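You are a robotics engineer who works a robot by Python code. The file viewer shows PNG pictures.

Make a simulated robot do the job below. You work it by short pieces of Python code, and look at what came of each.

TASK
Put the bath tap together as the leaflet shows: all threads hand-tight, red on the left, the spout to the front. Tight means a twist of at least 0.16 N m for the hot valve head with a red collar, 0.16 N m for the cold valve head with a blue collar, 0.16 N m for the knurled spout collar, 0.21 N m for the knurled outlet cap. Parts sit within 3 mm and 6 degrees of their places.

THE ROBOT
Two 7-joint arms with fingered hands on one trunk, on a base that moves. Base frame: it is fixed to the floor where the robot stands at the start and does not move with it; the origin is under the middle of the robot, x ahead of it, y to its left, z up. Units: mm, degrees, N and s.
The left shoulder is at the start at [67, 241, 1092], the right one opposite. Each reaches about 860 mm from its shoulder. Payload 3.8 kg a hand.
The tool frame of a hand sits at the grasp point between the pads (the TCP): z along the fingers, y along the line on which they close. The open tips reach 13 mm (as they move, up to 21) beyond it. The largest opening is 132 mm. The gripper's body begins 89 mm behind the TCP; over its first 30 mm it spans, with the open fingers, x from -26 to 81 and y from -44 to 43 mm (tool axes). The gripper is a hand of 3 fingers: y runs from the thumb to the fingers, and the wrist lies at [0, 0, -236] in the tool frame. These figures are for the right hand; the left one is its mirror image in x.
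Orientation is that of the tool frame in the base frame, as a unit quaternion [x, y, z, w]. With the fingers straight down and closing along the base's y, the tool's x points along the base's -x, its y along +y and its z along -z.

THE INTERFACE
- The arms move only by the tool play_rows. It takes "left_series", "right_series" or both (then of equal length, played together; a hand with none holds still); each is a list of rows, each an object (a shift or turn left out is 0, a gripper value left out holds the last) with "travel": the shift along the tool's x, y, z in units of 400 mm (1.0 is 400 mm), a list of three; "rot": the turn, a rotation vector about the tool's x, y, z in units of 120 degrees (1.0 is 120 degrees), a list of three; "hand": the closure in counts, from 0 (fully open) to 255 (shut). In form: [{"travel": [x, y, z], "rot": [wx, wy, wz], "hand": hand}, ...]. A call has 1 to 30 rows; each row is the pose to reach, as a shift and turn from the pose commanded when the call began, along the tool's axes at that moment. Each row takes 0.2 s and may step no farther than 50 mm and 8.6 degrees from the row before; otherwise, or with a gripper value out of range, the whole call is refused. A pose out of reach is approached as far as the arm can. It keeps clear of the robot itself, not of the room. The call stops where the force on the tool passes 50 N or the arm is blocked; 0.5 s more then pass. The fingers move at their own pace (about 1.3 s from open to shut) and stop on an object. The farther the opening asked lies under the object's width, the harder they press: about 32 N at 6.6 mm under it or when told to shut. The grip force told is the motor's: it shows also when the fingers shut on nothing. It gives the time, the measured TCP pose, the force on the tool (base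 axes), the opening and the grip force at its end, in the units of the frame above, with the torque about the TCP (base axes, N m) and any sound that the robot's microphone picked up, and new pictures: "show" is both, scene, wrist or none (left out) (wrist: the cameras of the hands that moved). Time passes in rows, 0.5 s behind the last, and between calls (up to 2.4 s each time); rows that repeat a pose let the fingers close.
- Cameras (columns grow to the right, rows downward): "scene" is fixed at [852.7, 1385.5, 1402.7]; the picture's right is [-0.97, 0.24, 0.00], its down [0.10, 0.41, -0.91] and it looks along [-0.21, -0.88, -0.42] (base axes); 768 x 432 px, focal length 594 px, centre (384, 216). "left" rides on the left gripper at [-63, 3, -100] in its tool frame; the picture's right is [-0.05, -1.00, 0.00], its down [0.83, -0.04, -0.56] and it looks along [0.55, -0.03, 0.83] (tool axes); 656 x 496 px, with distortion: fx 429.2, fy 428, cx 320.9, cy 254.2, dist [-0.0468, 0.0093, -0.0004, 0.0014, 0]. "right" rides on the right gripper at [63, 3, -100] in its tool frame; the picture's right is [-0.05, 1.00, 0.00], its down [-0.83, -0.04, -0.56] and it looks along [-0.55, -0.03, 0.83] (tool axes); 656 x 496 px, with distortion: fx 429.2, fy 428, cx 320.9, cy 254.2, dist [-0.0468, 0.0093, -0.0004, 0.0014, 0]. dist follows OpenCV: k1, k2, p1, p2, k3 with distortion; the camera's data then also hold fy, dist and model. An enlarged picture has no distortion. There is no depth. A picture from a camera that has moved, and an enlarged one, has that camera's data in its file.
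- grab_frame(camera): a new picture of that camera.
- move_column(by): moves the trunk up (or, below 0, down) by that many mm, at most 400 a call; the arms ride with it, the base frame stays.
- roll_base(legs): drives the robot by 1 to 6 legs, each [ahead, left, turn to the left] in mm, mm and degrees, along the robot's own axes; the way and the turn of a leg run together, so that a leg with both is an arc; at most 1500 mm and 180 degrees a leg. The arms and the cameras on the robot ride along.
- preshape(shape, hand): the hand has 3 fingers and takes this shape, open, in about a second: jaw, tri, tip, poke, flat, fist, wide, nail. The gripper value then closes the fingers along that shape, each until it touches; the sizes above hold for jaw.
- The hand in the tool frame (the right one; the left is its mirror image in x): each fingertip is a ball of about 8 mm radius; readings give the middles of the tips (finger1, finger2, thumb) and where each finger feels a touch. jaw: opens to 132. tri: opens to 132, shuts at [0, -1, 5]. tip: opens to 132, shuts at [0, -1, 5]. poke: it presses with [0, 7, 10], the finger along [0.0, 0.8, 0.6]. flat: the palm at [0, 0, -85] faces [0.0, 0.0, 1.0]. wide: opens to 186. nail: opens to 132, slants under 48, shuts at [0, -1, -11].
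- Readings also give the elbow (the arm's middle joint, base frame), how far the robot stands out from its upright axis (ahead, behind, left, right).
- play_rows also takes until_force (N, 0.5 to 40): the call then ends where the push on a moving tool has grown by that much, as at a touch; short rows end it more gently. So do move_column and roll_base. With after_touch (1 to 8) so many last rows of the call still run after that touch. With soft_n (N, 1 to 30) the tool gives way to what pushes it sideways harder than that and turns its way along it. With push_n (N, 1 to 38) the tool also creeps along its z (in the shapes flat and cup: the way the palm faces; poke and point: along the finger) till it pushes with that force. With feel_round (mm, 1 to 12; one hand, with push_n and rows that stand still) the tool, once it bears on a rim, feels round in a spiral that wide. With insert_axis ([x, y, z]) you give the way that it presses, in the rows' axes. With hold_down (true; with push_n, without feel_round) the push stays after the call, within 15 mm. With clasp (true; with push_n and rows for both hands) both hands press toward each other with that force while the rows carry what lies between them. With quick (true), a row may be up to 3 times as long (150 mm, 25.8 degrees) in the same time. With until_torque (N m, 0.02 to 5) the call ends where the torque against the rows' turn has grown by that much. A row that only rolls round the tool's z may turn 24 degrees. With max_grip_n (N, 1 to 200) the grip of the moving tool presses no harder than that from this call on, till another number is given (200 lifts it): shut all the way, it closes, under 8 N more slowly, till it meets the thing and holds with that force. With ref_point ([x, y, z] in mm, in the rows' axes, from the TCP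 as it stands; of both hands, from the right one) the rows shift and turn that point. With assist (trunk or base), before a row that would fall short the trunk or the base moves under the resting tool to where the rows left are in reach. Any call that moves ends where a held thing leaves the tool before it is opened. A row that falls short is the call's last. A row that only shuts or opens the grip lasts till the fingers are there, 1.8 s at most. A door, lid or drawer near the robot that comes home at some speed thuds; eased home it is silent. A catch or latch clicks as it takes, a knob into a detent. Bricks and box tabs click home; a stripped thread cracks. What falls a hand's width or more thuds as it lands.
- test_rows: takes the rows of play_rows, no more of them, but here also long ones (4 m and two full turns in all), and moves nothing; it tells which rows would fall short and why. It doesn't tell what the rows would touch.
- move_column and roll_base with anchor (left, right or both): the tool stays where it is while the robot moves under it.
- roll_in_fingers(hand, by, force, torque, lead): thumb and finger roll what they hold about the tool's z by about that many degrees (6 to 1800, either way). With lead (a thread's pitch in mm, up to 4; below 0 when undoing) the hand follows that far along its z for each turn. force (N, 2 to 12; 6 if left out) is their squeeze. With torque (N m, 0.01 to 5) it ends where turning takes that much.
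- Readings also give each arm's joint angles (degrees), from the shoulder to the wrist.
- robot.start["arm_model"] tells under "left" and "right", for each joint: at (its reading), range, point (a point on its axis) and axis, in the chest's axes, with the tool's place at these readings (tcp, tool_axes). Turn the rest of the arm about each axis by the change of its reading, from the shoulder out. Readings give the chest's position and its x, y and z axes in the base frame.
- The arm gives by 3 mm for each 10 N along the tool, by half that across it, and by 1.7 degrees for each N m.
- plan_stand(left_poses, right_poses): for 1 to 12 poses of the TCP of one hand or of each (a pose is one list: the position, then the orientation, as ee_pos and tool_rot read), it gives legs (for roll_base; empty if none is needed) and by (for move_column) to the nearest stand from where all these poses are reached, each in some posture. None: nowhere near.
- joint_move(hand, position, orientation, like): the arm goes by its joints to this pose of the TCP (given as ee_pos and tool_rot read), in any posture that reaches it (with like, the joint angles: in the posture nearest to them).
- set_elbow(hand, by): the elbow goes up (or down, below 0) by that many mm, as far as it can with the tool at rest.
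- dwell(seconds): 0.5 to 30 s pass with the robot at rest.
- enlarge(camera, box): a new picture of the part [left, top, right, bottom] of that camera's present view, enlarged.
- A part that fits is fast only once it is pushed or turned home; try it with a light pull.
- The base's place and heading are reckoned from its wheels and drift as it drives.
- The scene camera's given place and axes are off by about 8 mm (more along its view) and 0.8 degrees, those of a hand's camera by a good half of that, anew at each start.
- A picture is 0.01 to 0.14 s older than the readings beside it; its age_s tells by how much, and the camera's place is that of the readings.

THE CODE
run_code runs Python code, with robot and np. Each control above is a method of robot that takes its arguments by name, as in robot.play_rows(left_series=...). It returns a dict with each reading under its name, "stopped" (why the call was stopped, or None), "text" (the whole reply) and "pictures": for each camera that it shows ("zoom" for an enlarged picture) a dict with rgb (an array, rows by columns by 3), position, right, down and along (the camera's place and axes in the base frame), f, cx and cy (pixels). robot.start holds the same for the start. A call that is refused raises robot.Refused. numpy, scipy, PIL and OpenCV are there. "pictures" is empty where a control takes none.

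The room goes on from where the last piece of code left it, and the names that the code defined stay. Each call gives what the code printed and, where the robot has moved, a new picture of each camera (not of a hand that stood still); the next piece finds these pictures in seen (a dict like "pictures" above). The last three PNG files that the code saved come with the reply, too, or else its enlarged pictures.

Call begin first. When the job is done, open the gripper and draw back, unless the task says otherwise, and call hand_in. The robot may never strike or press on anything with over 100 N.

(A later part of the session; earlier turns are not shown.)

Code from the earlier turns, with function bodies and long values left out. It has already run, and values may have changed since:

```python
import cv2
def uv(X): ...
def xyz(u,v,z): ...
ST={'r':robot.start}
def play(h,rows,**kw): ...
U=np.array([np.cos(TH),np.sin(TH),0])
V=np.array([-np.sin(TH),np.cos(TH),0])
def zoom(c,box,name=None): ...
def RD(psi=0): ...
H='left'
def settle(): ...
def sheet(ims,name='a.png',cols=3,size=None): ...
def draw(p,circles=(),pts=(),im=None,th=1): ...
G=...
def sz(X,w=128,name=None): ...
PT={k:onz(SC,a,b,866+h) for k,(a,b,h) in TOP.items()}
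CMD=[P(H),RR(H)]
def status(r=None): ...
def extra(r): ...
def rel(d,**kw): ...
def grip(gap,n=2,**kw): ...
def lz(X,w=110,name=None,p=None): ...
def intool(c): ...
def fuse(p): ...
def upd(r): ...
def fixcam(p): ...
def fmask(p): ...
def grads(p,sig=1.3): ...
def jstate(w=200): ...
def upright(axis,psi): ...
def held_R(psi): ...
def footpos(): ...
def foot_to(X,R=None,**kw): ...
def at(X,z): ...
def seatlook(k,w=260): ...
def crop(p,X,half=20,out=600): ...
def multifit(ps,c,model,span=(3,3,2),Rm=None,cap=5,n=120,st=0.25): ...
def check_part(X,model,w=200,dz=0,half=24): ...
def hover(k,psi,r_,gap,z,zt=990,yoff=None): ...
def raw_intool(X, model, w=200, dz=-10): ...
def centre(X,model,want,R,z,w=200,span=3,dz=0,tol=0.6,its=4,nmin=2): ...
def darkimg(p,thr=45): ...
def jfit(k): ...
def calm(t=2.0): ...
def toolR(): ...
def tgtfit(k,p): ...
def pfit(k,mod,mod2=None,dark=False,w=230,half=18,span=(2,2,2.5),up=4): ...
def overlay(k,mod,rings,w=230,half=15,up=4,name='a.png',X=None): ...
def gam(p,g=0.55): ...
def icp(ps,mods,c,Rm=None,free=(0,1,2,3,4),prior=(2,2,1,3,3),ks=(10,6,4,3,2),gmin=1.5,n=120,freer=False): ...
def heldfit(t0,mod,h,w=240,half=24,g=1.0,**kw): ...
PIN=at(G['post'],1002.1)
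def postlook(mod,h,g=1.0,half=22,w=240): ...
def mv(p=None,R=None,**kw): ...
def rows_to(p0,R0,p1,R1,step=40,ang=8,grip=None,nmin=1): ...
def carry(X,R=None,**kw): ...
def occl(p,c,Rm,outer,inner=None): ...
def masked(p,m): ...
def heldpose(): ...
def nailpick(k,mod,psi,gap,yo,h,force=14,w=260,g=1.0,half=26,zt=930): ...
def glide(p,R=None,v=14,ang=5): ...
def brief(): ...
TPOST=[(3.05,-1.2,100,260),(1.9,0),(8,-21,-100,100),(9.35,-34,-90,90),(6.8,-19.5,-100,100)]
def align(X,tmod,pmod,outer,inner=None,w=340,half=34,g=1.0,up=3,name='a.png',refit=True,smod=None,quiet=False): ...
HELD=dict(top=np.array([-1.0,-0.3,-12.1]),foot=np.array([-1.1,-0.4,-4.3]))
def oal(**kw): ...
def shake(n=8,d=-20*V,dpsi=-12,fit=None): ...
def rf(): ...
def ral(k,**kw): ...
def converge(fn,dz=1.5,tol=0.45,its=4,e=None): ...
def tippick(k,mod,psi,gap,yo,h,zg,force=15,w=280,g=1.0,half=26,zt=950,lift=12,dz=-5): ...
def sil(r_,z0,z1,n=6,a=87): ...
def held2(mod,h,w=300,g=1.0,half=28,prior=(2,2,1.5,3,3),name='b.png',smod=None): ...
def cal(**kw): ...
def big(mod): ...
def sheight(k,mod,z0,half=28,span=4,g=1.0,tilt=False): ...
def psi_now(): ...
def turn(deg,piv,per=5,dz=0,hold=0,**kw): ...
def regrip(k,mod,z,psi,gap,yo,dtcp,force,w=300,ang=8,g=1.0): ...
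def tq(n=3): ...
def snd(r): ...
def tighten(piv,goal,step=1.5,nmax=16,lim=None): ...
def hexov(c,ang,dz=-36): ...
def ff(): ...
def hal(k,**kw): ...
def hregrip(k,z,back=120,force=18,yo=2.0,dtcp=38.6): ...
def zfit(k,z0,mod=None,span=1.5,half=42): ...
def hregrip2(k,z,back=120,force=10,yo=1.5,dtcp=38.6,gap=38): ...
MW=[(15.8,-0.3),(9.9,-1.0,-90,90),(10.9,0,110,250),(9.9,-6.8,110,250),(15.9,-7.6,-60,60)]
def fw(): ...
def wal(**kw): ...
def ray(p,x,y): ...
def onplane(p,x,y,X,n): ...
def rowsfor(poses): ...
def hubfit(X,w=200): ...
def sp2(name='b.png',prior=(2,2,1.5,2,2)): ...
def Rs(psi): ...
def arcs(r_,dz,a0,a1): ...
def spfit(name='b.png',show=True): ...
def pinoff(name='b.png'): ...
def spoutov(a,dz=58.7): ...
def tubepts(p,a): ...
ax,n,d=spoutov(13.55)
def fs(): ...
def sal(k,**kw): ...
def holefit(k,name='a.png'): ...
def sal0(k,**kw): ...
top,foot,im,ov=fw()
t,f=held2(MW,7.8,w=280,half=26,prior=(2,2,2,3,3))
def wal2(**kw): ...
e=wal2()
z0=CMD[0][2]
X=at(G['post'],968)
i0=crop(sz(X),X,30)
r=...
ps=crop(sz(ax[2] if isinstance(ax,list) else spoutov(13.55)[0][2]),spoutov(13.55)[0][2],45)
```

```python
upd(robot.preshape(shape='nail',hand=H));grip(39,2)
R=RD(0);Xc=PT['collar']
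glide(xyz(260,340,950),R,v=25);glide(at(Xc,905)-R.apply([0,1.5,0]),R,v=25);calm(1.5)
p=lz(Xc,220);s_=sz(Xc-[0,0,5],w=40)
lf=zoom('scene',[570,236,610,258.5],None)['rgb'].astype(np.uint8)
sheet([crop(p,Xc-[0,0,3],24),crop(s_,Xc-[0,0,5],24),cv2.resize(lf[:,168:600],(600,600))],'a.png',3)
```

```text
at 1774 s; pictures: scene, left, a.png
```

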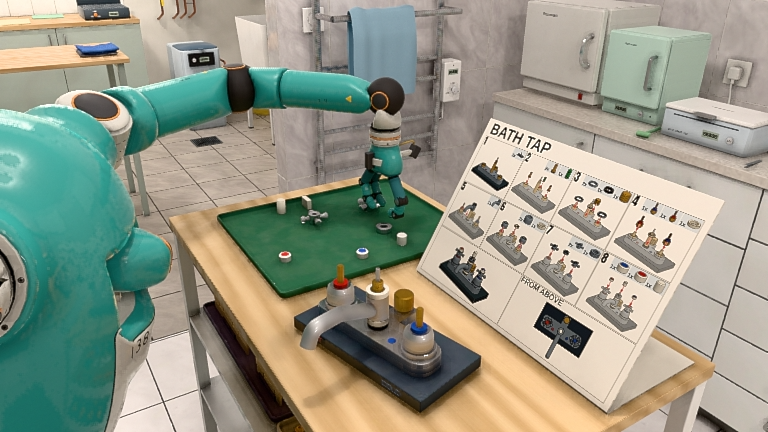

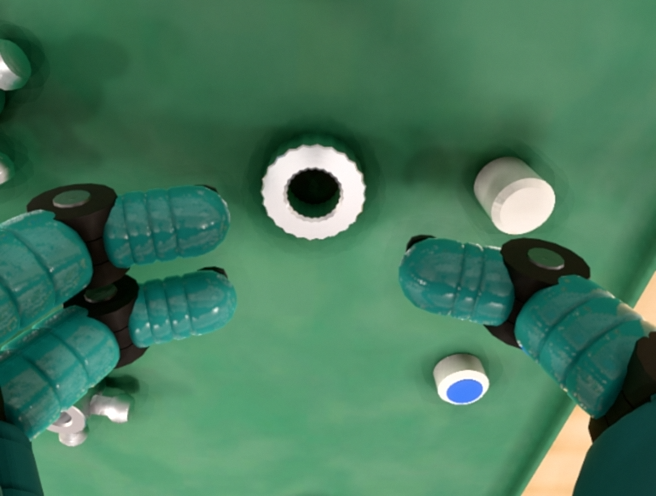

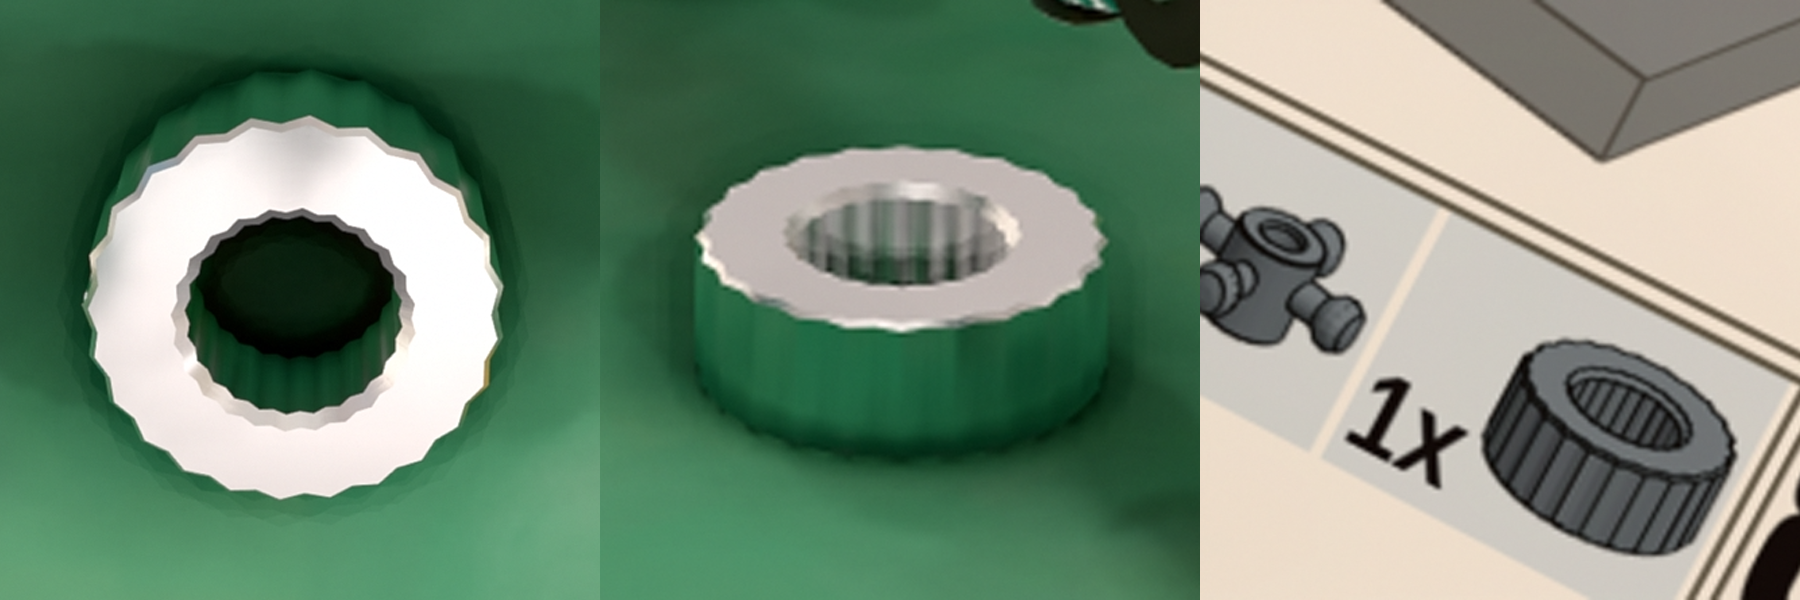

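```python
MC0=[(15.8,0),(9.3,0)]
c,sc=multifit([p,s_],Xc,[MC0,MC0],span=(2.5,2.5,1.5),st=0.25)
c,Rm,rms,fr=icp([p,s_],[MC0,MC0],c,None,free=(0,1,2),prior=(2,2,2,1,1),ks=(4,3));print(uv(c),rms,fr);PT['collar']=c
hC=11.6
MCO=[(15.9,-0.2),(9.3,0,100,260),(8.4,-1,-80,80),(8.4,-10.6,130,230),(16.1,-11.2,-55,55)]
R=RD(48);k='collar';yo=1.5
glide(at(c,900)-R.apply([0,yo,0]),R,v=20,ang=8);glide(at(c,884)-R.apply([0,yo,0]),R,v=14);calm(1.5)
c,p=centre(PT[k],MCO,(0,yo),R,878,w=260,its=4);PT[k]=c
r=rel([0,0,-19],step=1.5,until_force=2);print(status())
assert CMD[0][2]<864.5,'early touch'
r=mv(nmin=3,hold=0,push_n=3);print(status(),extra(r)[1:3])
r=mv(nmin=3,hold=0,grip=255,push_n=3,max_grip_n=15);print(status(),extra(r)[1:3])
r=rel([0,0,10],step=3);print(status(),extra(r)[:2])
top,foot,im,ov=heldfit(np.array([0,yo-1,-3.4-hC]),MCO,hC,w=280,half=26)
HELD.update(top=top,foot=foot);tp,Rm=heldpose()
sheet([im,draw(crop(sz(tp),tp,30),ov)],'a.png',2)
```

```text
[170.59 301.72 877.7 ] 1.1791605943480161 0.9166666666666666
 seen [170.44 301.36 877.7 ] score 0.73 in tool [0.5  3.37 6.72]
 seen [170.31 301.25 877.7 ] score 0.71 in tool [-0.52  1.03  0.54]
 seen [170.36 300.68 877.7 ] score 0.72 in tool [-0.54  1.93  0.08]
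 seen [170.37 300.43 877.7 ] score 0.70 in tool [-0.6   2.04  0.15]
tcp [170.54 301.01 862.3 ] F [-0.4 -0.3  1.2] T [ 0.01 -0.04 -0.01] gap 38.7 grip 0.0 STOP: stopped in row 12 (left hand): the force on the tool changed by as much as was asked; the commanded pose now lies on the row's line, as far along as the tool got
tcp [170.54 301.01 862.1 ] F [ 0.3 -1.2  4.1] T [ 0.03 -0.09  0.02] gap 38.7 grip 0.1  ['left_fingertips: [[-11.4, 26.8, -11.6], [12.4, 27.5, -10.1], [0.0, -27.9, -11.9]]', 'left_touch: [-, [11.2, 23.0, -3.0], [0.4, -27.8, -3.6]]']
tcp [168.59 299.86 860.8 ] F [ 0.  -0.4  1.1] T [-0.02 -0.04 -0.01] gap 26.6 grip 15.1  ['left_fingertips: [[-12.1, 19.9, -11.3], [11.8, 19.9, -10.8], [0.3, -22.4, -13.4]]', 'left_touch: [[-9.2, 14.1, -9.3], [9.4, 15.4, -8.5], [0.5, -15.3, -12.4]]']
tcp [169.78 301.26 870.1 ] F [-0.1 -0.2 -1. ] T [ 0.03 -0.01  0.  ] gap 25.1 grip 15.8  ['left_fingertips: [[-12.0, 18.5, -11.3], [11.8, 19.9, -10.8], [-0.4, -22.0, -13.2]]', 'left_touch: [[-8.4, 13.8, -7.9], [8.7, 14.6, -9.8], [0.4, -16.1, -12.1]]']
held top [ -0.06   0.87 -17.07] foot [-0.35  0.64 -5.48] lean 1.8 rms 0.72 found 0.81
at 1787 s; pictures: scene, left, a.png
```

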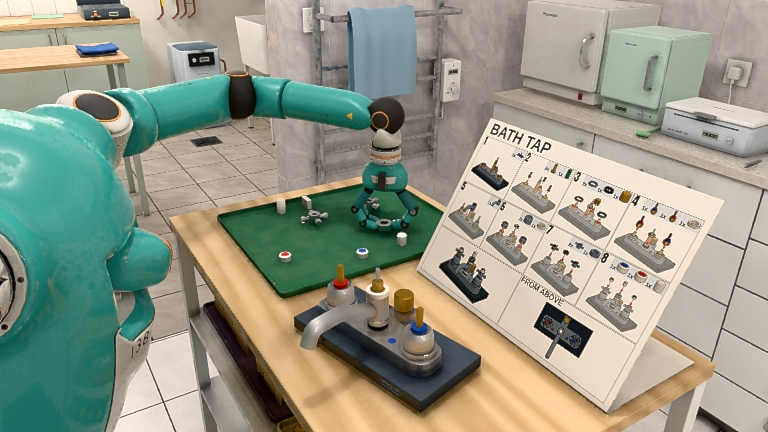

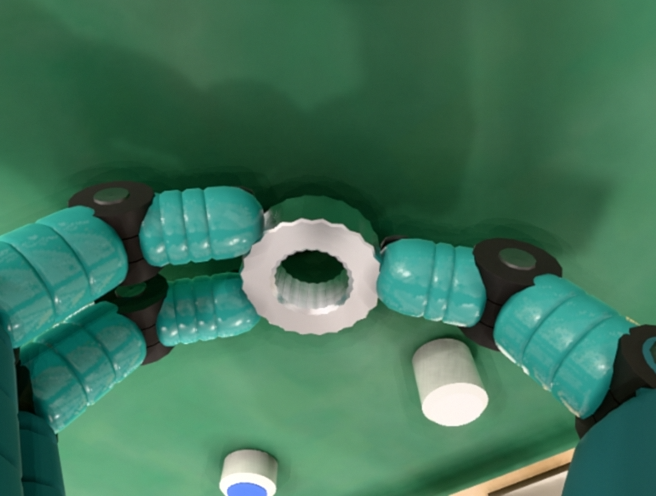

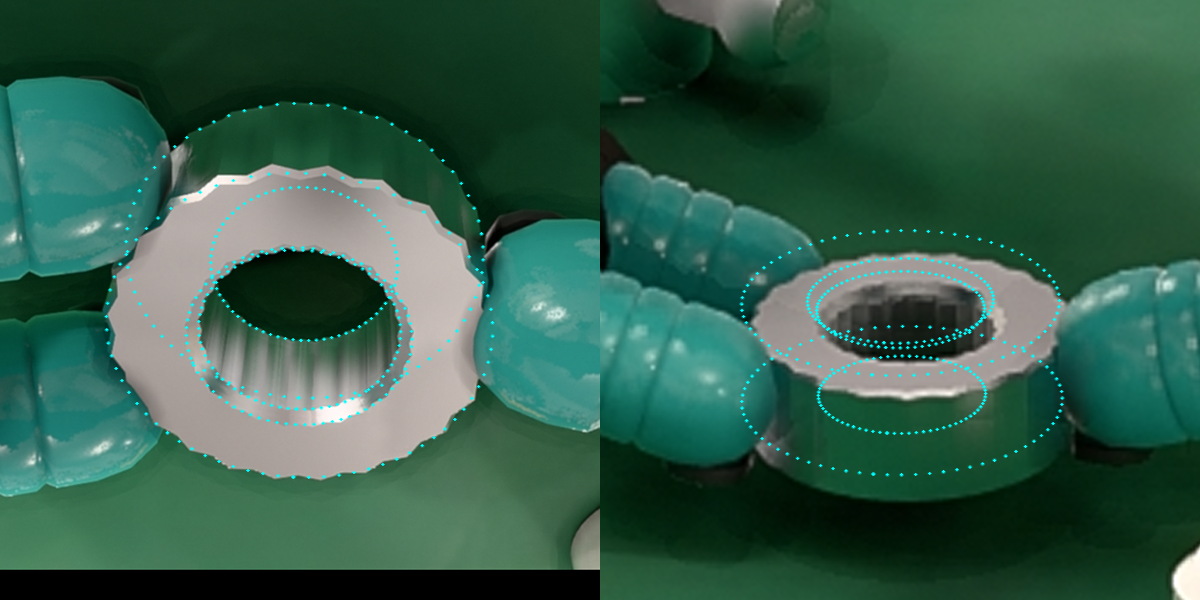

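```python
MCO=[(16.15,-0.3),(9.45,0,100,260),(8.5,-1,-80,80),(8.5,-10.6,130,230),(16.2,-11.2,-55,55)]
SCO=[(16.15,-0.3),(9.45,0),(16.2,-11.2,-55,55)]
HELD.update(top=HELD['top']+[1.0,0,1.8],foot=HELD['foot']+[1.0,0,1.8])
def fc():
    t,f=held2(MCO,hC,w=300,half=26,smod=SCO,prior=(2,2,2,3,3));HELD.update(top=t,foot=f)
fc();fc()
shake(6,d=-15*V-10*U,dpsi=12,fit=fc)
```

```text
held2 top [  1.19   0.8  -15.3 ] foot [ 0.99  0.56 -3.7 ] world lean [ 1.54 -0.1 ] rms 0.80 found 0.74
held2 top [  1.18   0.79 -15.29] foot [ 1.    0.54 -3.7 ] world lean [ 1.53 -0.16] rms 0.82 found 0.74
t 1788 gap 25.1 grip 14.8 [[-12.0, 18.5, -11.3], [11.8, 19.9, -10.8], [-0.4, -22.0, -13.2]] [[-8.0, 13.8, -8.4], [9.1, 16.0, -8.8], [0.6, -16.6, -11.6]]
t 1789 gap 25.1 grip 14.5 [[-12.0, 18.5, -11.3], [11.8, 19.9, -10.8], [-0.4, -22.0, -13.2]] [[-8.0, 13.7, -8.2], [8.9, 15.3, -9.2], [0.4, -15.9, -12.0]]
held2 top [  0.69   0.86 -15.91] foot [ 0.47  0.57 -4.32] world lean [ 1.77 -0.16] rms 0.76 found 0.80
t 1791 gap 24.7 grip 10.3 [[-12.0, 18.5, -11.3], [11.8, 19.9, -10.8], [0.0, -23.0, -11.8]] [[-8.2, 14.3, -7.3], [8.0, 14.6, -8.3], [0.5, -17.1, -12.0]]
t 1792 gap 24.7 grip 11.0 [[-12.0, 18.5, -11.3], [11.8, 19.9, -10.8], [0.0, -23.0, -11.8]] [[-8.1, 13.4, -6.8], [9.2, 13.3, -8.5], [1.1, -17.7, -12.5]]
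held2 top [  0.96  -0.09 -15.41] foot [ 0.73  0.04 -3.81] world lean [0.28 1.23] rms 0.80 found 0.81
t 1793 gap 24.7 grip 10.9 [[-12.0, 18.5, -11.3], [11.8, 19.9, -10.8], [0.0, -23.0, -11.8]] [[-8.1, 14.4, -7.1], [9.1, 14.8, -7.5], [1.0, -16.9, -12.4]]
t 1794 gap 24.7 grip 10.2 [[-12.0, 18.5, -11.3], [11.8, 19.9, -10.8], [0.0, -23.0, -11.8]] [[-8.4, 14.1, -6.8], [8.7, 13.9, -7.5], [1.2, -16.9, -12.1]]
held2 top [  0.56  -0.02 -15.94] foot [ 0.31  0.06 -4.34] world lean [0.54 1.14] rms 0.78 found 0.81
at 1794 s; pictures: scene, b.png
```

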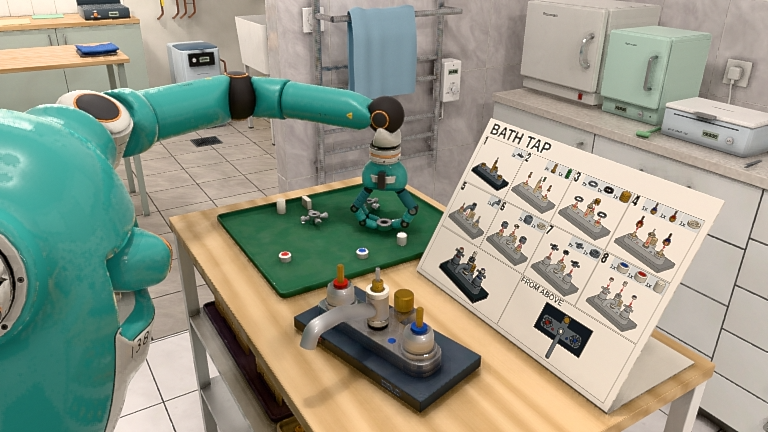

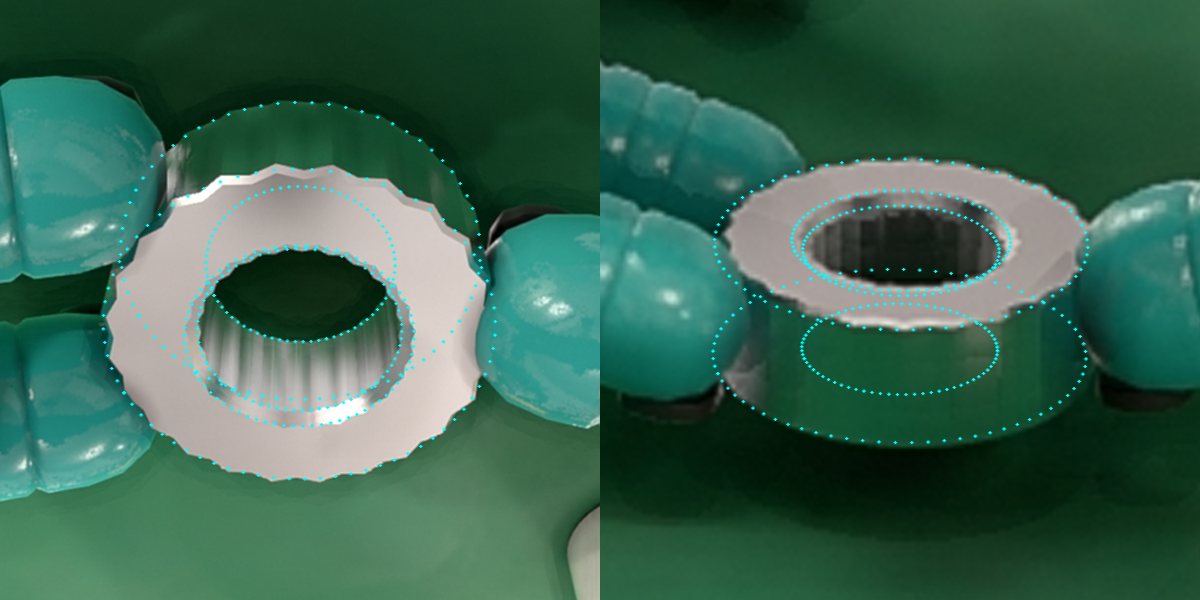

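```python
carry(at(footpos(),900),v=10)
carry(xyz(320,390,903),RD(50),v=14);brief()
carry(xyz(360,460,985),RD(55),v=14);brief()
carry(xyz(372,500,1010),RD(55),v=14);brief();fc()
carry(at(PIN,1009),held_R(55),v=14);calm(2);brief();fc()
def cal2(up=-5,**kw): return align(PIN,TPOST,MCO,[(16.4,0),(16.4,-11.6)],[(8.4,-1),(8.4,-10.6)],w=320,half=30,up=up,smod=SCO,**kw)
e=cal2();print([l for l in ST['r']['text'].split('\n') if 'left_joint' in l or 'chest p' in l])
```

```text
t 1800 gap 24.5 grip 10.5 [[-12.0, 18.5, -11.3], [11.8, 19.9, -10.8], [0.0, -23.0, -11.8]] [[-7.9, 14.7, -8.3], [9.0, 13.7, -9.7], [2.0, -15.6, -11.7]]
t 1803 gap 24.5 grip 10.3 [[-12.0, 18.5, -11.3], [11.8, 19.9, -10.8], [0.0, -23.0, -11.8]] [[-7.4, 14.2, -8.0], [9.1, 14.5, -9.1], [1.8, -15.7, -11.9]]
t 1804 gap 24.5 grip 10.7 [[-12.0, 18.5, -11.3], [11.8, 19.9, -10.8], [0.0, -23.0, -11.8]] [[-8.0, 13.2, -8.0], [9.3, 13.5, -9.1], [1.7, -15.7, -12.3]]
held2 top [  0.1   -0.04 -16.49] foot [-0.11  0.05 -4.89] world lean [0.22 1.11] rms 0.68 found 0.77
t 1809 gap 23.9 grip 10.6 [[-12.8, 17.8, -10.6], [11.8, 19.9, -10.8], [0.1, -21.5, -12.1]] [[-7.6, 13.2, -8.3], [8.6, 13.7, -9.6], [1.8, -15.7, -11.7]]
held2 top [  1.18  -0.16 -16.28] foot [ 0.89 -0.01 -4.68] world lean [-0.1   0.65] rms 0.69 found 0.76
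 in hand: shift [0.11 0.02 0.01] rms 0.66 found 0.77
 hand offset by the target [-0.17  0.38  0.  ] rms 0.68 found 0.43
 foot-target: model [-0.02  0.25  7.51] left [-0.14  0.61  7.5 ] both [-0.06  0.52  7.56] rms 0.73 found 0.75
['left_joint angles: [110.4, 35.5, -63.1, 91.4, -84.3, 100.5, 66.1]', 'chest position: [1152.0, 687.1, 1132.1]']
at 1809 s; pictures: scene, left, b.png, a.png
```

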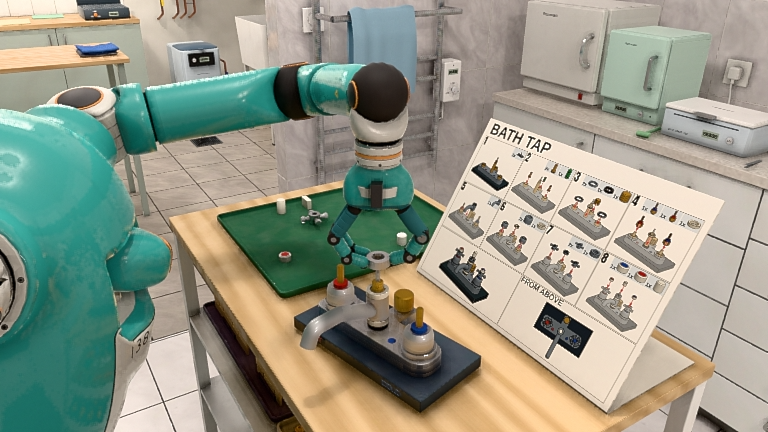

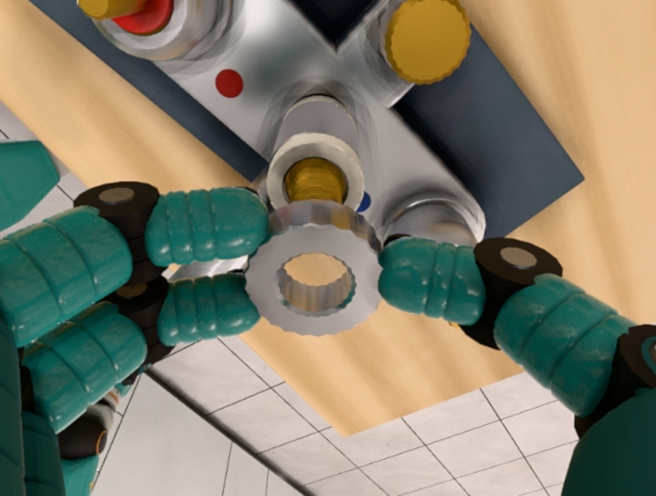

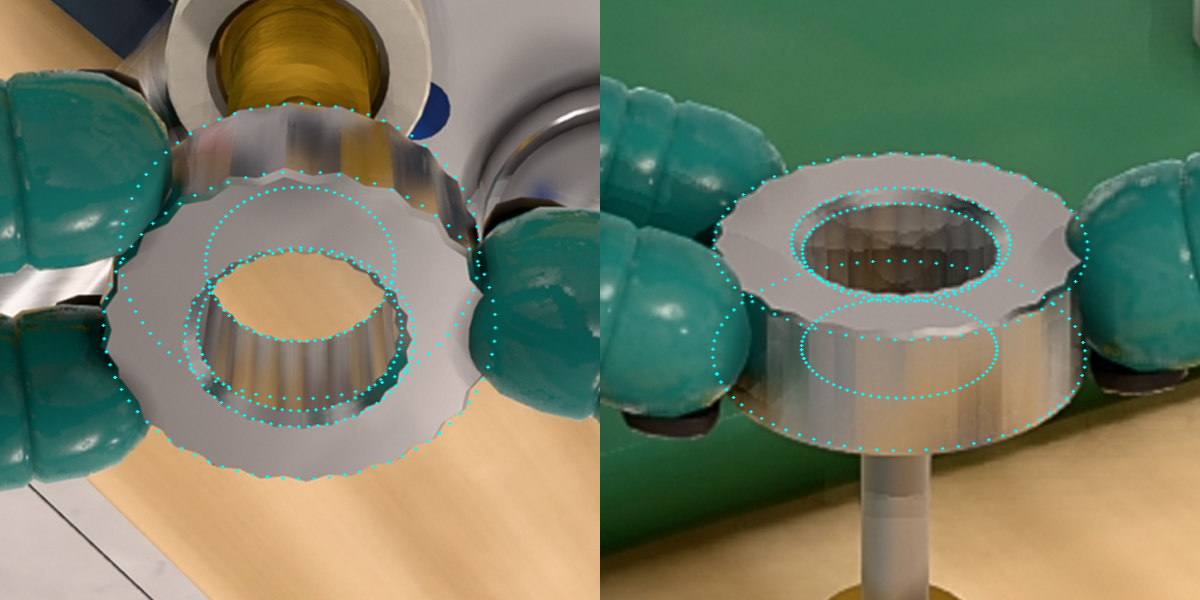

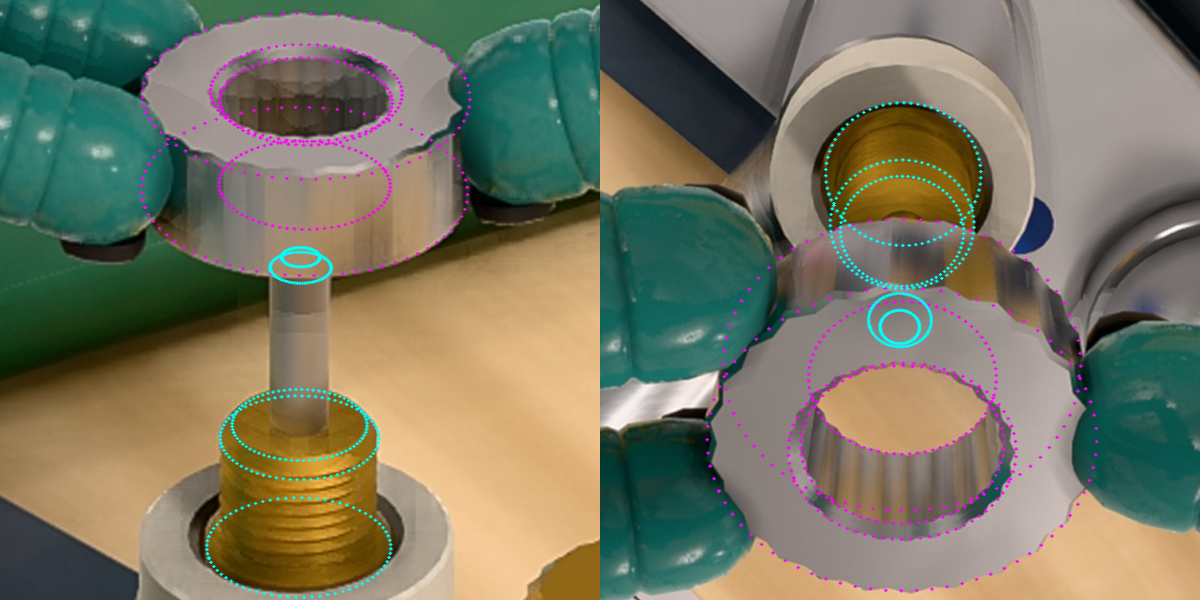

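```python
r=rel([-0.7*e[0],-0.7*e[1],-(e[2]+17.5)],step=2.5,until_force=2.5);print(status());assert not r['stopped'];calm(1)
fc();e=cal2(up=-12)
for i in range(3):
    if np.linalg.norm(e[:2])<0.5: break
    rel([-0.6*e[0],-0.6*e[1],0]);settle();e=cal2(up=-12,quiet=True)
brief()
```

```text
tcp [379.33 621.84 979.2 ] F [ 0.5 -0.8 -0.3] T [-0.03  0.01  0.01] gap 23.9 grip 10.6 
held2 top [  1.37  -0.02 -16.12] foot [ 1.08  0.06 -4.52] world lean [0.21 0.6 ] rms 0.73 found 0.77
 in hand: shift [0.06 0.   0.01] rms 0.69 found 0.77
 hand offset by the target [0.55 0.77 0.  ] rms 0.59 found 0.10
 foot-target: model [ -0.29   0.98 -17.78] left [  0.26   1.72 -17.79] both [  0.11   1.52 -17.45] rms 0.74 found 0.76
 foot-target: model [ -0.48   0.18 -18.2 ] left [ -0.84   0.76 -18.21] both [ -0.9    0.48 -17.83] rms 0.78 found 0.77
 foot-target: model [ -0.1    0.07 -18.2 ] left [  0.36   0.68 -18.21] both [  0.21   0.54 -17.94] rms 0.74 found 0.74
 foot-target: model [ -0.3   -0.08 -18.2 ] left [  0.33   0.71 -18.21] both [  0.18   0.54 -17.91] rms 0.75 found 0.74
t 1816 gap 23.9 grip 10.4 [[-12.8, 17.8, -10.6], [11.8, 19.9, -10.8], [0.1, -21.5, -12.1]] [[-8.7, 13.4, -8.0], [9.3, 14.8, -9.9], [1.7, -16.3, -10.4]]
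at 1816 s; pictures: scene, left, b.png, a.png
```

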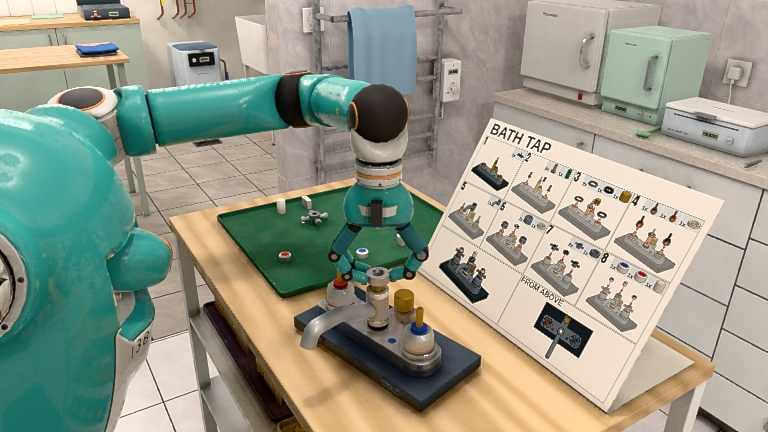

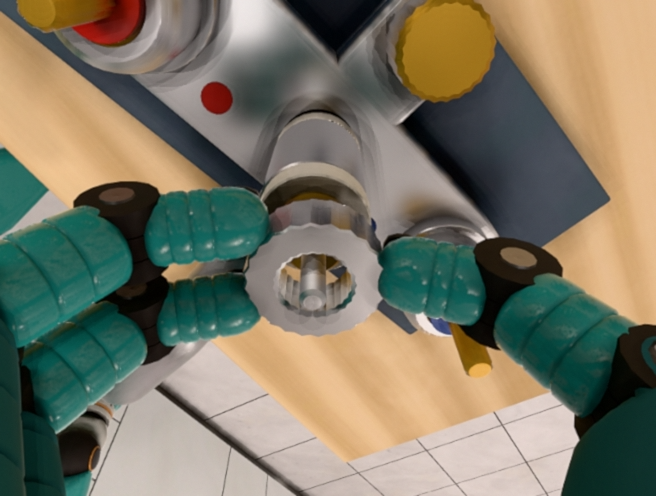

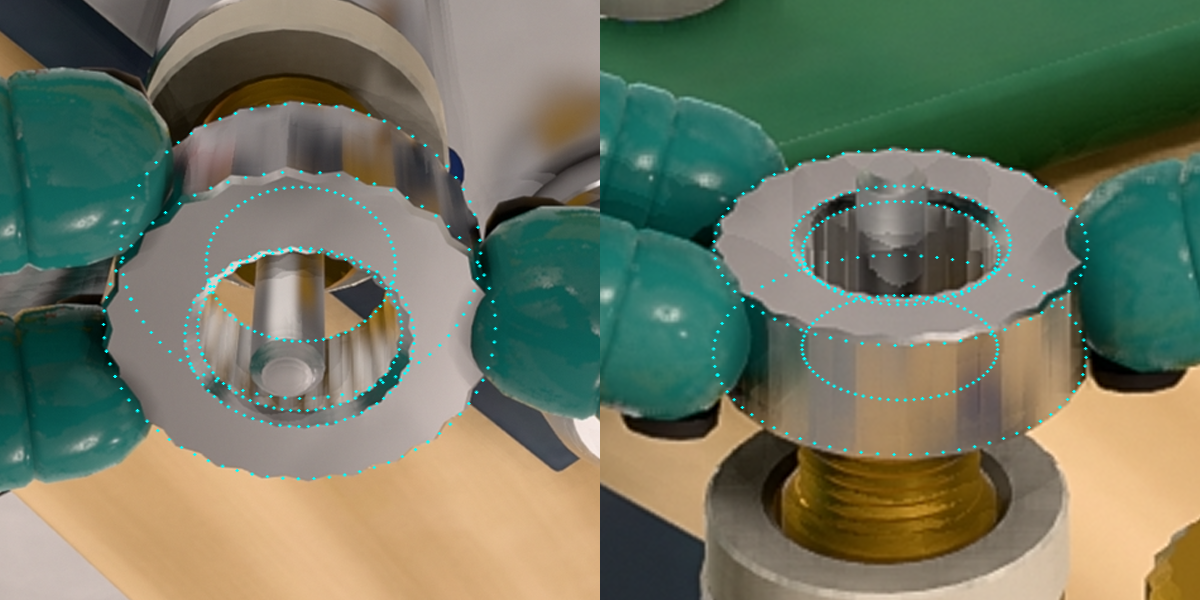

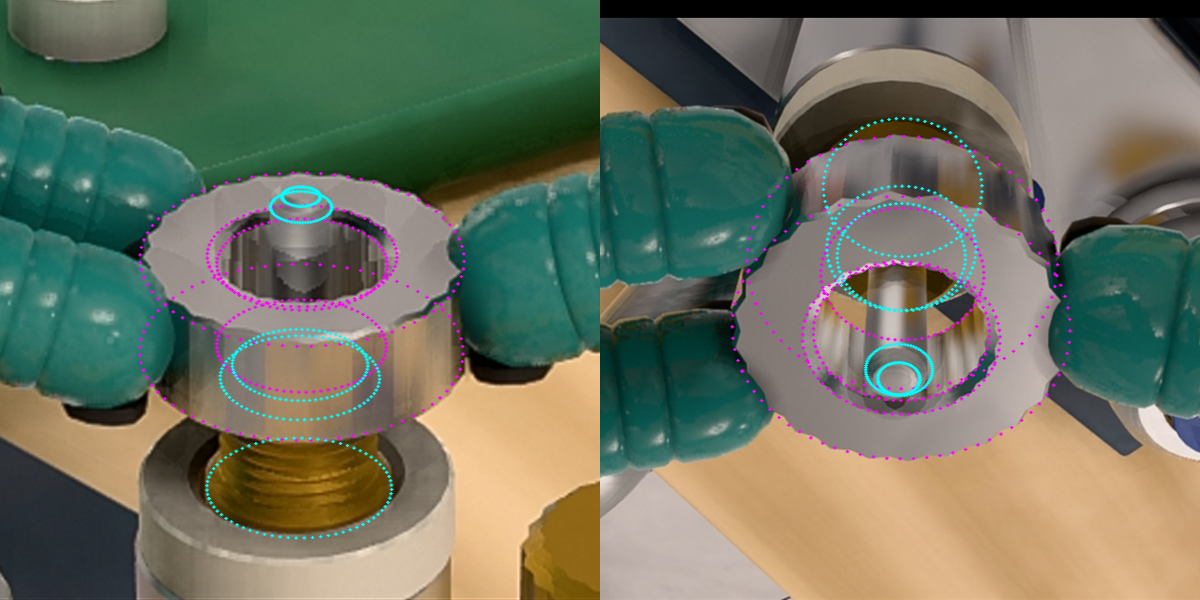

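```python
rel(-0.3*V);z0=CMD[0][2]
r=rel([0,0,-11],step=0.8,until_force=2.5);print(status(),'went %.1f'%(z0-CMD[0][2]),'foot z %.1f'%footpos()[2]);settle();brief()
fc();e=cal2(up=-16);print(tq(2))
```

```text
tcp [378.86 621.05 970.4 ] F [ 1.3  0.  -0.3] T [-0.01 -0.06  0.04] gap 23.8 grip 12.3 STOP: stopped in row 13 (left hand): the force on the tool changed by as much as was asked; the commanded pose now lies on the row's line, as far along as the tool got went 8.9 foot z 974.9
t 1820 gap 23.9 grip 11.4 [[-12.8, 17.8, -10.6], [11.8, 19.9, -10.8], [0.1, -21.5, -12.1]] [[-7.7, 13.0, -6.6], [9.1, 15.2, -8.7], [1.1, -16.2, -11.7]]
held2 top [  1.41   0.16 -16.24] foot [ 1.12  0.43 -4.64] world lean [-0.46  1.26] rms 0.81 found 0.67
 in hand: shift [ 0.01 -0.09  0.01] rms 0.71 found 0.69
 hand offset by the target [ 0.32 -0.45  0.  ] rms 0.46 found 0.24
 foot-target: model [ -0.55  -0.18 -26.41] left [ -0.5   -0.58 -26.42] both [ -0.38  -0.57 -26.53] rms 0.78 found 0.70
(array([-0.05, -0.1 , -0.01]), array([ 1.9 , -0.55, -0.05]))
at 1822 s; pictures: scene, left, b.png, a.png
```

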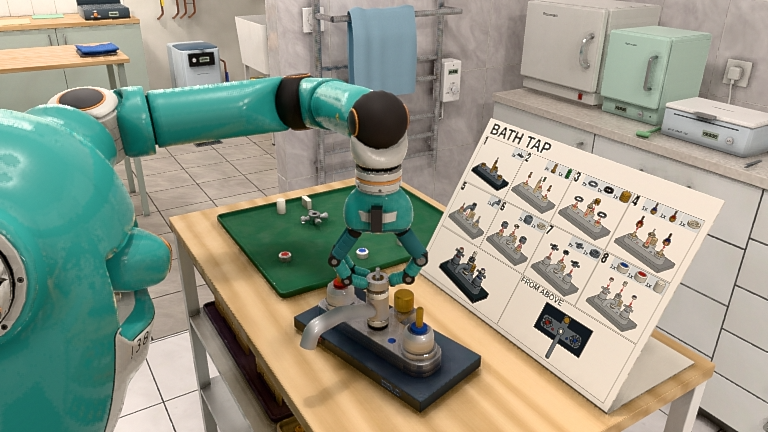

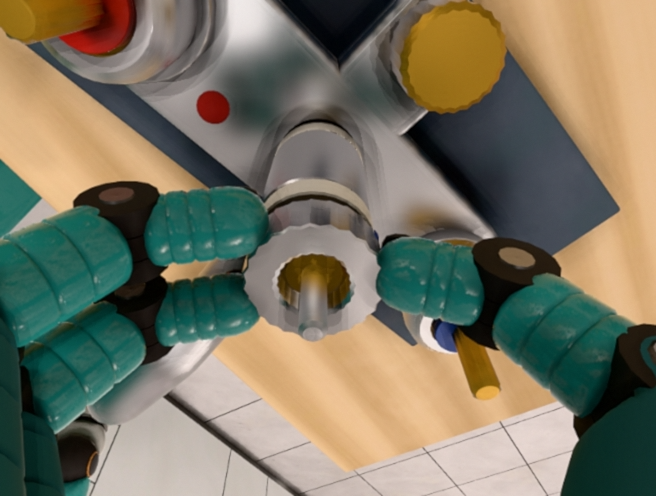

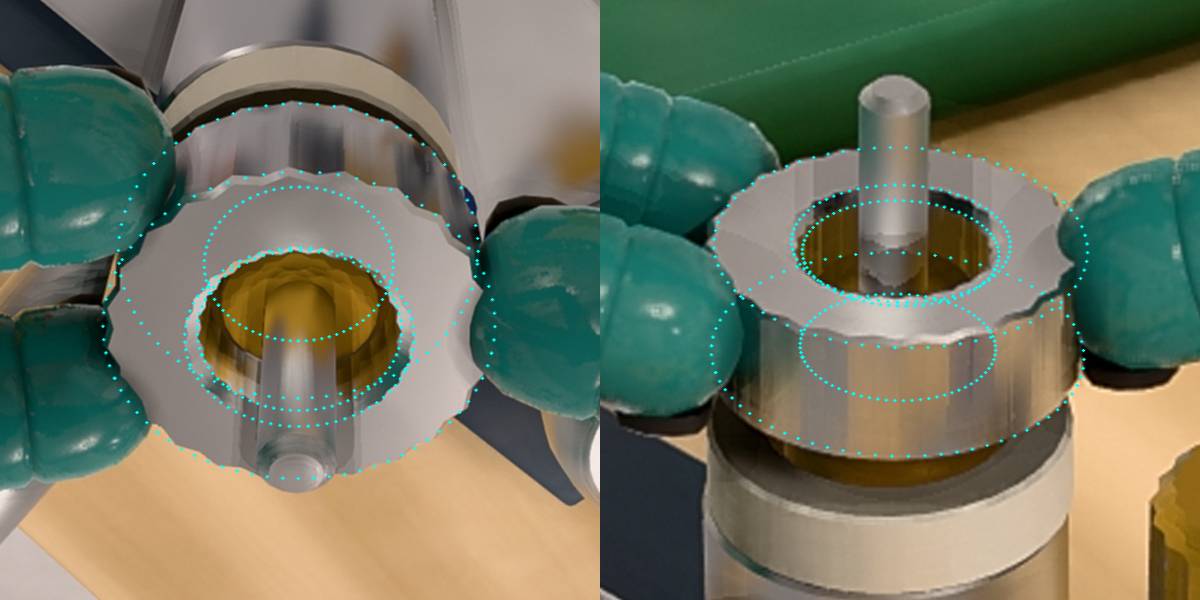

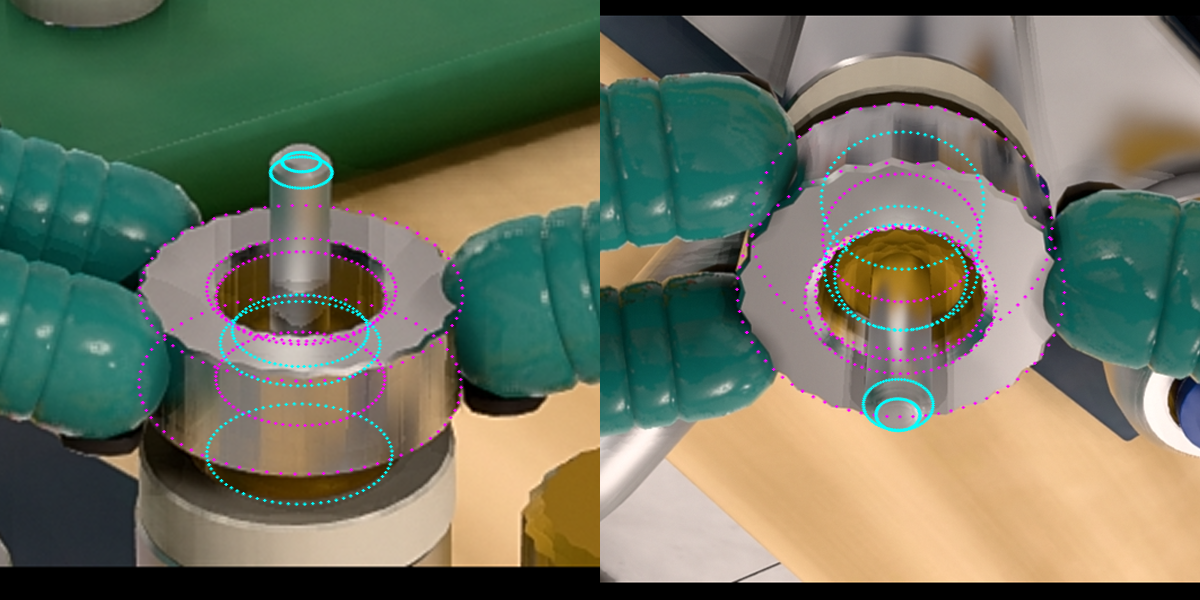

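```python
G['postax']=G['post']
def czfit(z0,span=1.0):
    X=at(G['post'],z0);s_=sz(X-[0,0,5],w=70);mod=[(16.15,-0.3,-55,55),(16.15,-0.3,135,165),(16.15,-0.3,195,225),(9.45,0,-150,150),(16.2,-11.2,-55,55)]
    c,sc=multifit([s_],X,[mod],span=(0,0,span),st=0.1)
    c,Rm,rms,fr=icp([s_],[mod],c,None,free=(2,),prior=(0.3,0.3,2,1,1),ks=(3,2,2))
    print(' collar top z %.2f rms %.2f found %.2f'%(c[2],rms,fr));return c[2],draw(crop(s_,c-[0,0,8],30),[(c,16.15),(c,9.45)])
mv(CMD[0]+np.array([0.4,-0.1,0]),contact=True)
z0,i0=czfit(987.1)
r=mv(nmin=3,hold=0,push_n=3);print(status());z1,i1=czfit(z0)
r=turn(40,np.array([0.9,0.2,0]),push_n=3,until_torque=0.12);settle();brief();z2,i2=czfit(z1)
sheet([i0,i1,i2],'a.png',3)
```

```text
collar top z 987.54 rms 0.64 found 0.77
tcp [378.71 621.21 970.1 ] F [-0.5 -1.3  3.9] T [-0.01 -0.01 -0.01] gap 24.1 grip 15.1 
 collar top z 987.53 rms 0.62 found 0.77
turned 39.9 to psi 15.1 tcp [378.64 621.02 970.3 ] F [-0.9  0.7  1.4] T [-0.03 -0.04  0.04] gap 23.8 grip 15.0  []
t 1825 gap 23.8 grip 15.3 [[-12.8, 17.8, -10.6], [11.8, 19.9, -10.8], [0.1, -21.5, -12.1]] [[-7.6, 12.6, -6.0], [8.4, 15.0, -8.6], [1.8, -16.1, -9.3]]
 collar top z 987.38 rms 0.56 found 0.66
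at 1825 s; pictures: scene, left, a.png
```

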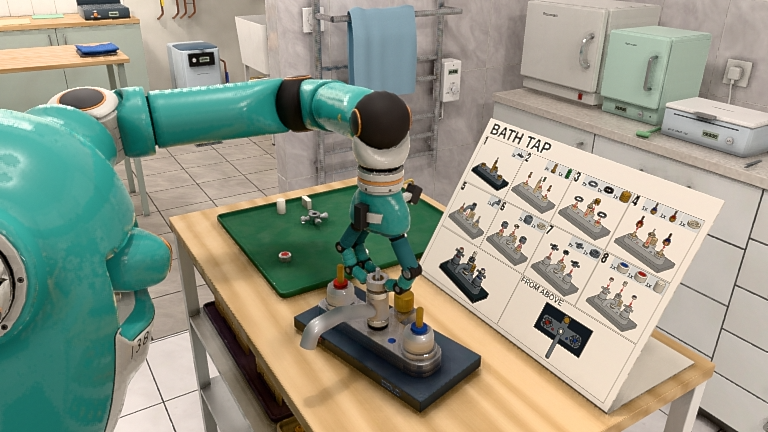

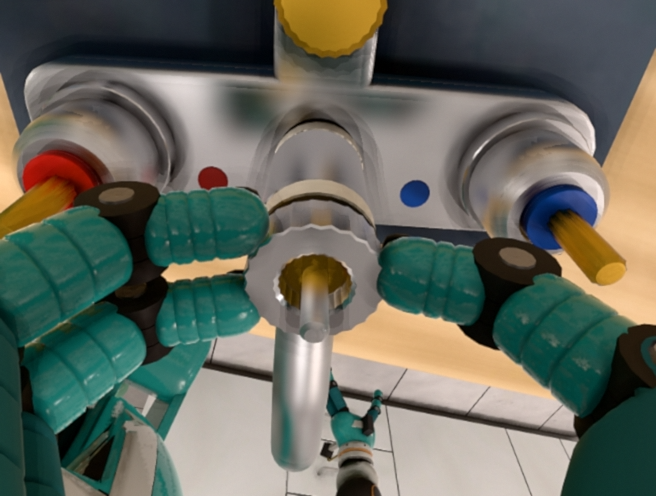

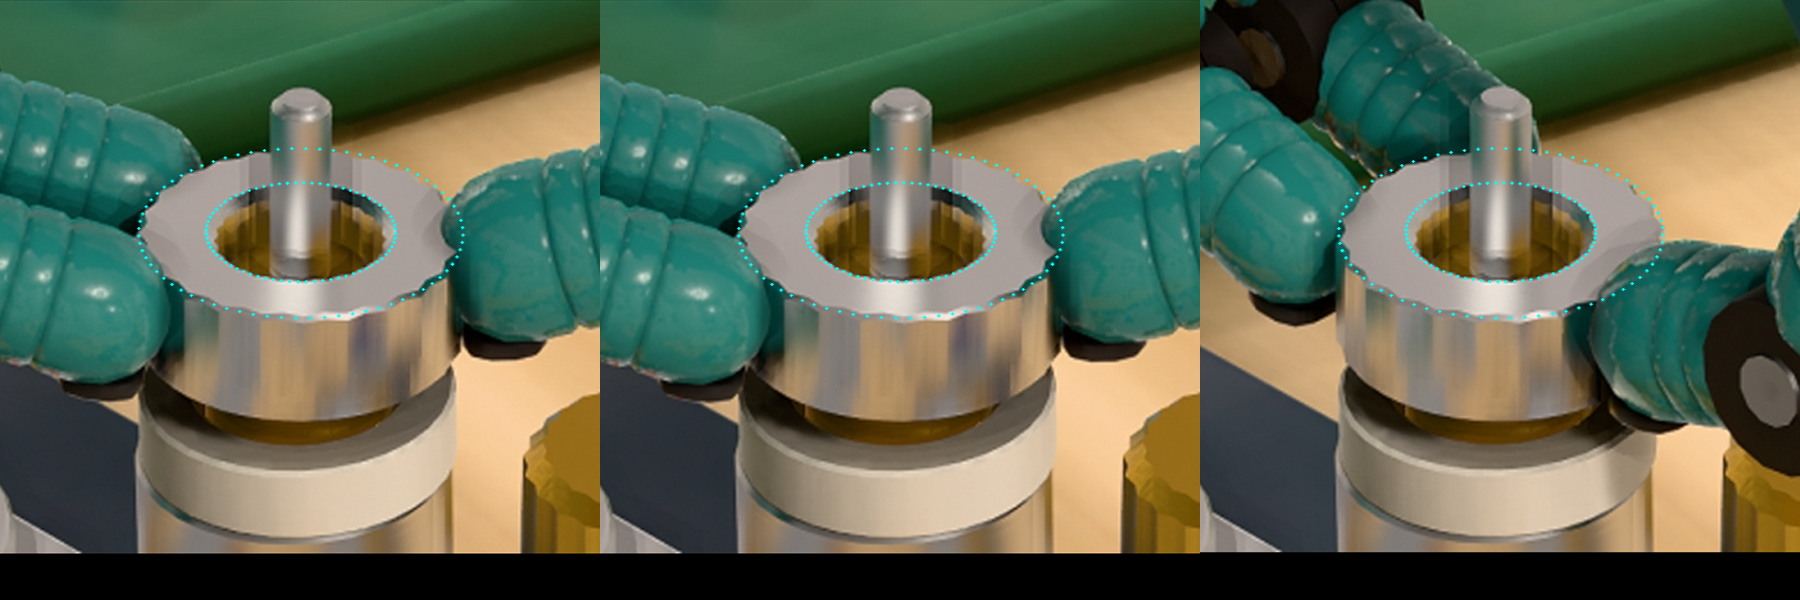

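```python
r=turn(50,np.array([0.9,0.2,0]),push_n=3,until_torque=0.12)
grip(36,3);mv(CMD[0]+[0,0,15],step=4,until_force=3);glide(at(G['post'],1030),RD(55),v=14,ang=8)
z,i0=czfit(987.1)
upd(robot.preshape(shape='tip',hand=H));grip(41,3)
CDT=1.5   # collar top above the TCP: ball centres near the collar's middle
def cregrip(z,psi,force=10,yo=1.5,gap=41,open_=True):
    if open_: grip(gap,2)
    R=RD(psi);pv=np.array([0,yo,0]);d=psi-psi_now()
    if abs(d)>1: turn(-d,pv,per=8)
    calm(0.5);X=at(G['post'],z)
    for i in range(3):
        p=lz(X-[0,0,3],300);c,_,rms,fr=icp([p],[MCO[:3]],X,None,free=(0,1),prior=(2,2,1,1,1),ks=(24,16,10,6,4,3));t=intool(c)
        e=t-np.array([0,yo,-CDT]);assert np.linalg.norm(e)<6,e
        if np.linalg.norm(e[:2])<0.7 and abs(e[2])<1.0 and (CMD[1].inv()*R).magnitude()<0.012: break
        g_=0.9 if np.linalg.norm(e[:2])>1.3 else 0.6
        mv(CMD[0]+R.apply([g_*e[0],g_*e[1],e[2]]),R)
    r=play(H,[{'hand':255}]*3,max_grip_n=force);print(' regrip at',t,'psi %.1f'%psi_now(),status())
R=RD(55);glide(at(G['post'],1005)-R.apply([0,1.5,0]),R,v=10);calm(1)
r=mv(at(G['post'],z-CDT)-R.apply([0,1.5,0]),R,step=3,until_force=3);print(status());assert not r['stopped']
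cregrip(z,55,open_=False);brief()
z,i1=czfit(z);sheet([i0,i1],'a.png',2)
```

```text
turned 50.0 to psi -34.9 tcp [379.74 623.71 971.1 ] F [-2.   4.1  2.9] T [-0.11 -0.02  0.04] gap 24.4 grip 15.6  []
 collar top z 987.15 rms 0.62 found 0.79
tcp [378.67 622.69 985.7 ] F [ 0.2  1.  -0.6] T [ 0.04 -0.05 -0.01] gap 40.7 grip 0.1 
 regrip at [ 0.05  2.13 -1.43] psi 55.0 tcp [379.56 621.56 984.6 ] F [0.2 0.  0.1] T [0.02 0.01 0.01] gap 25.4 grip 7.8 
t 1845 gap 25.4 grip 7.8 [[-12.3, 20.6, 4.9], [11.6, 21.0, 5.3], [-0.4, -21.2, 3.4]] [[-7.2, 15.1, 5.0], [8.5, 16.2, 4.8], [-0.8, -14.2, 4.0]]
 collar top z 987.18 rms 0.63 found 0.69
at 1845 s; pictures: scene, left, a.png
```

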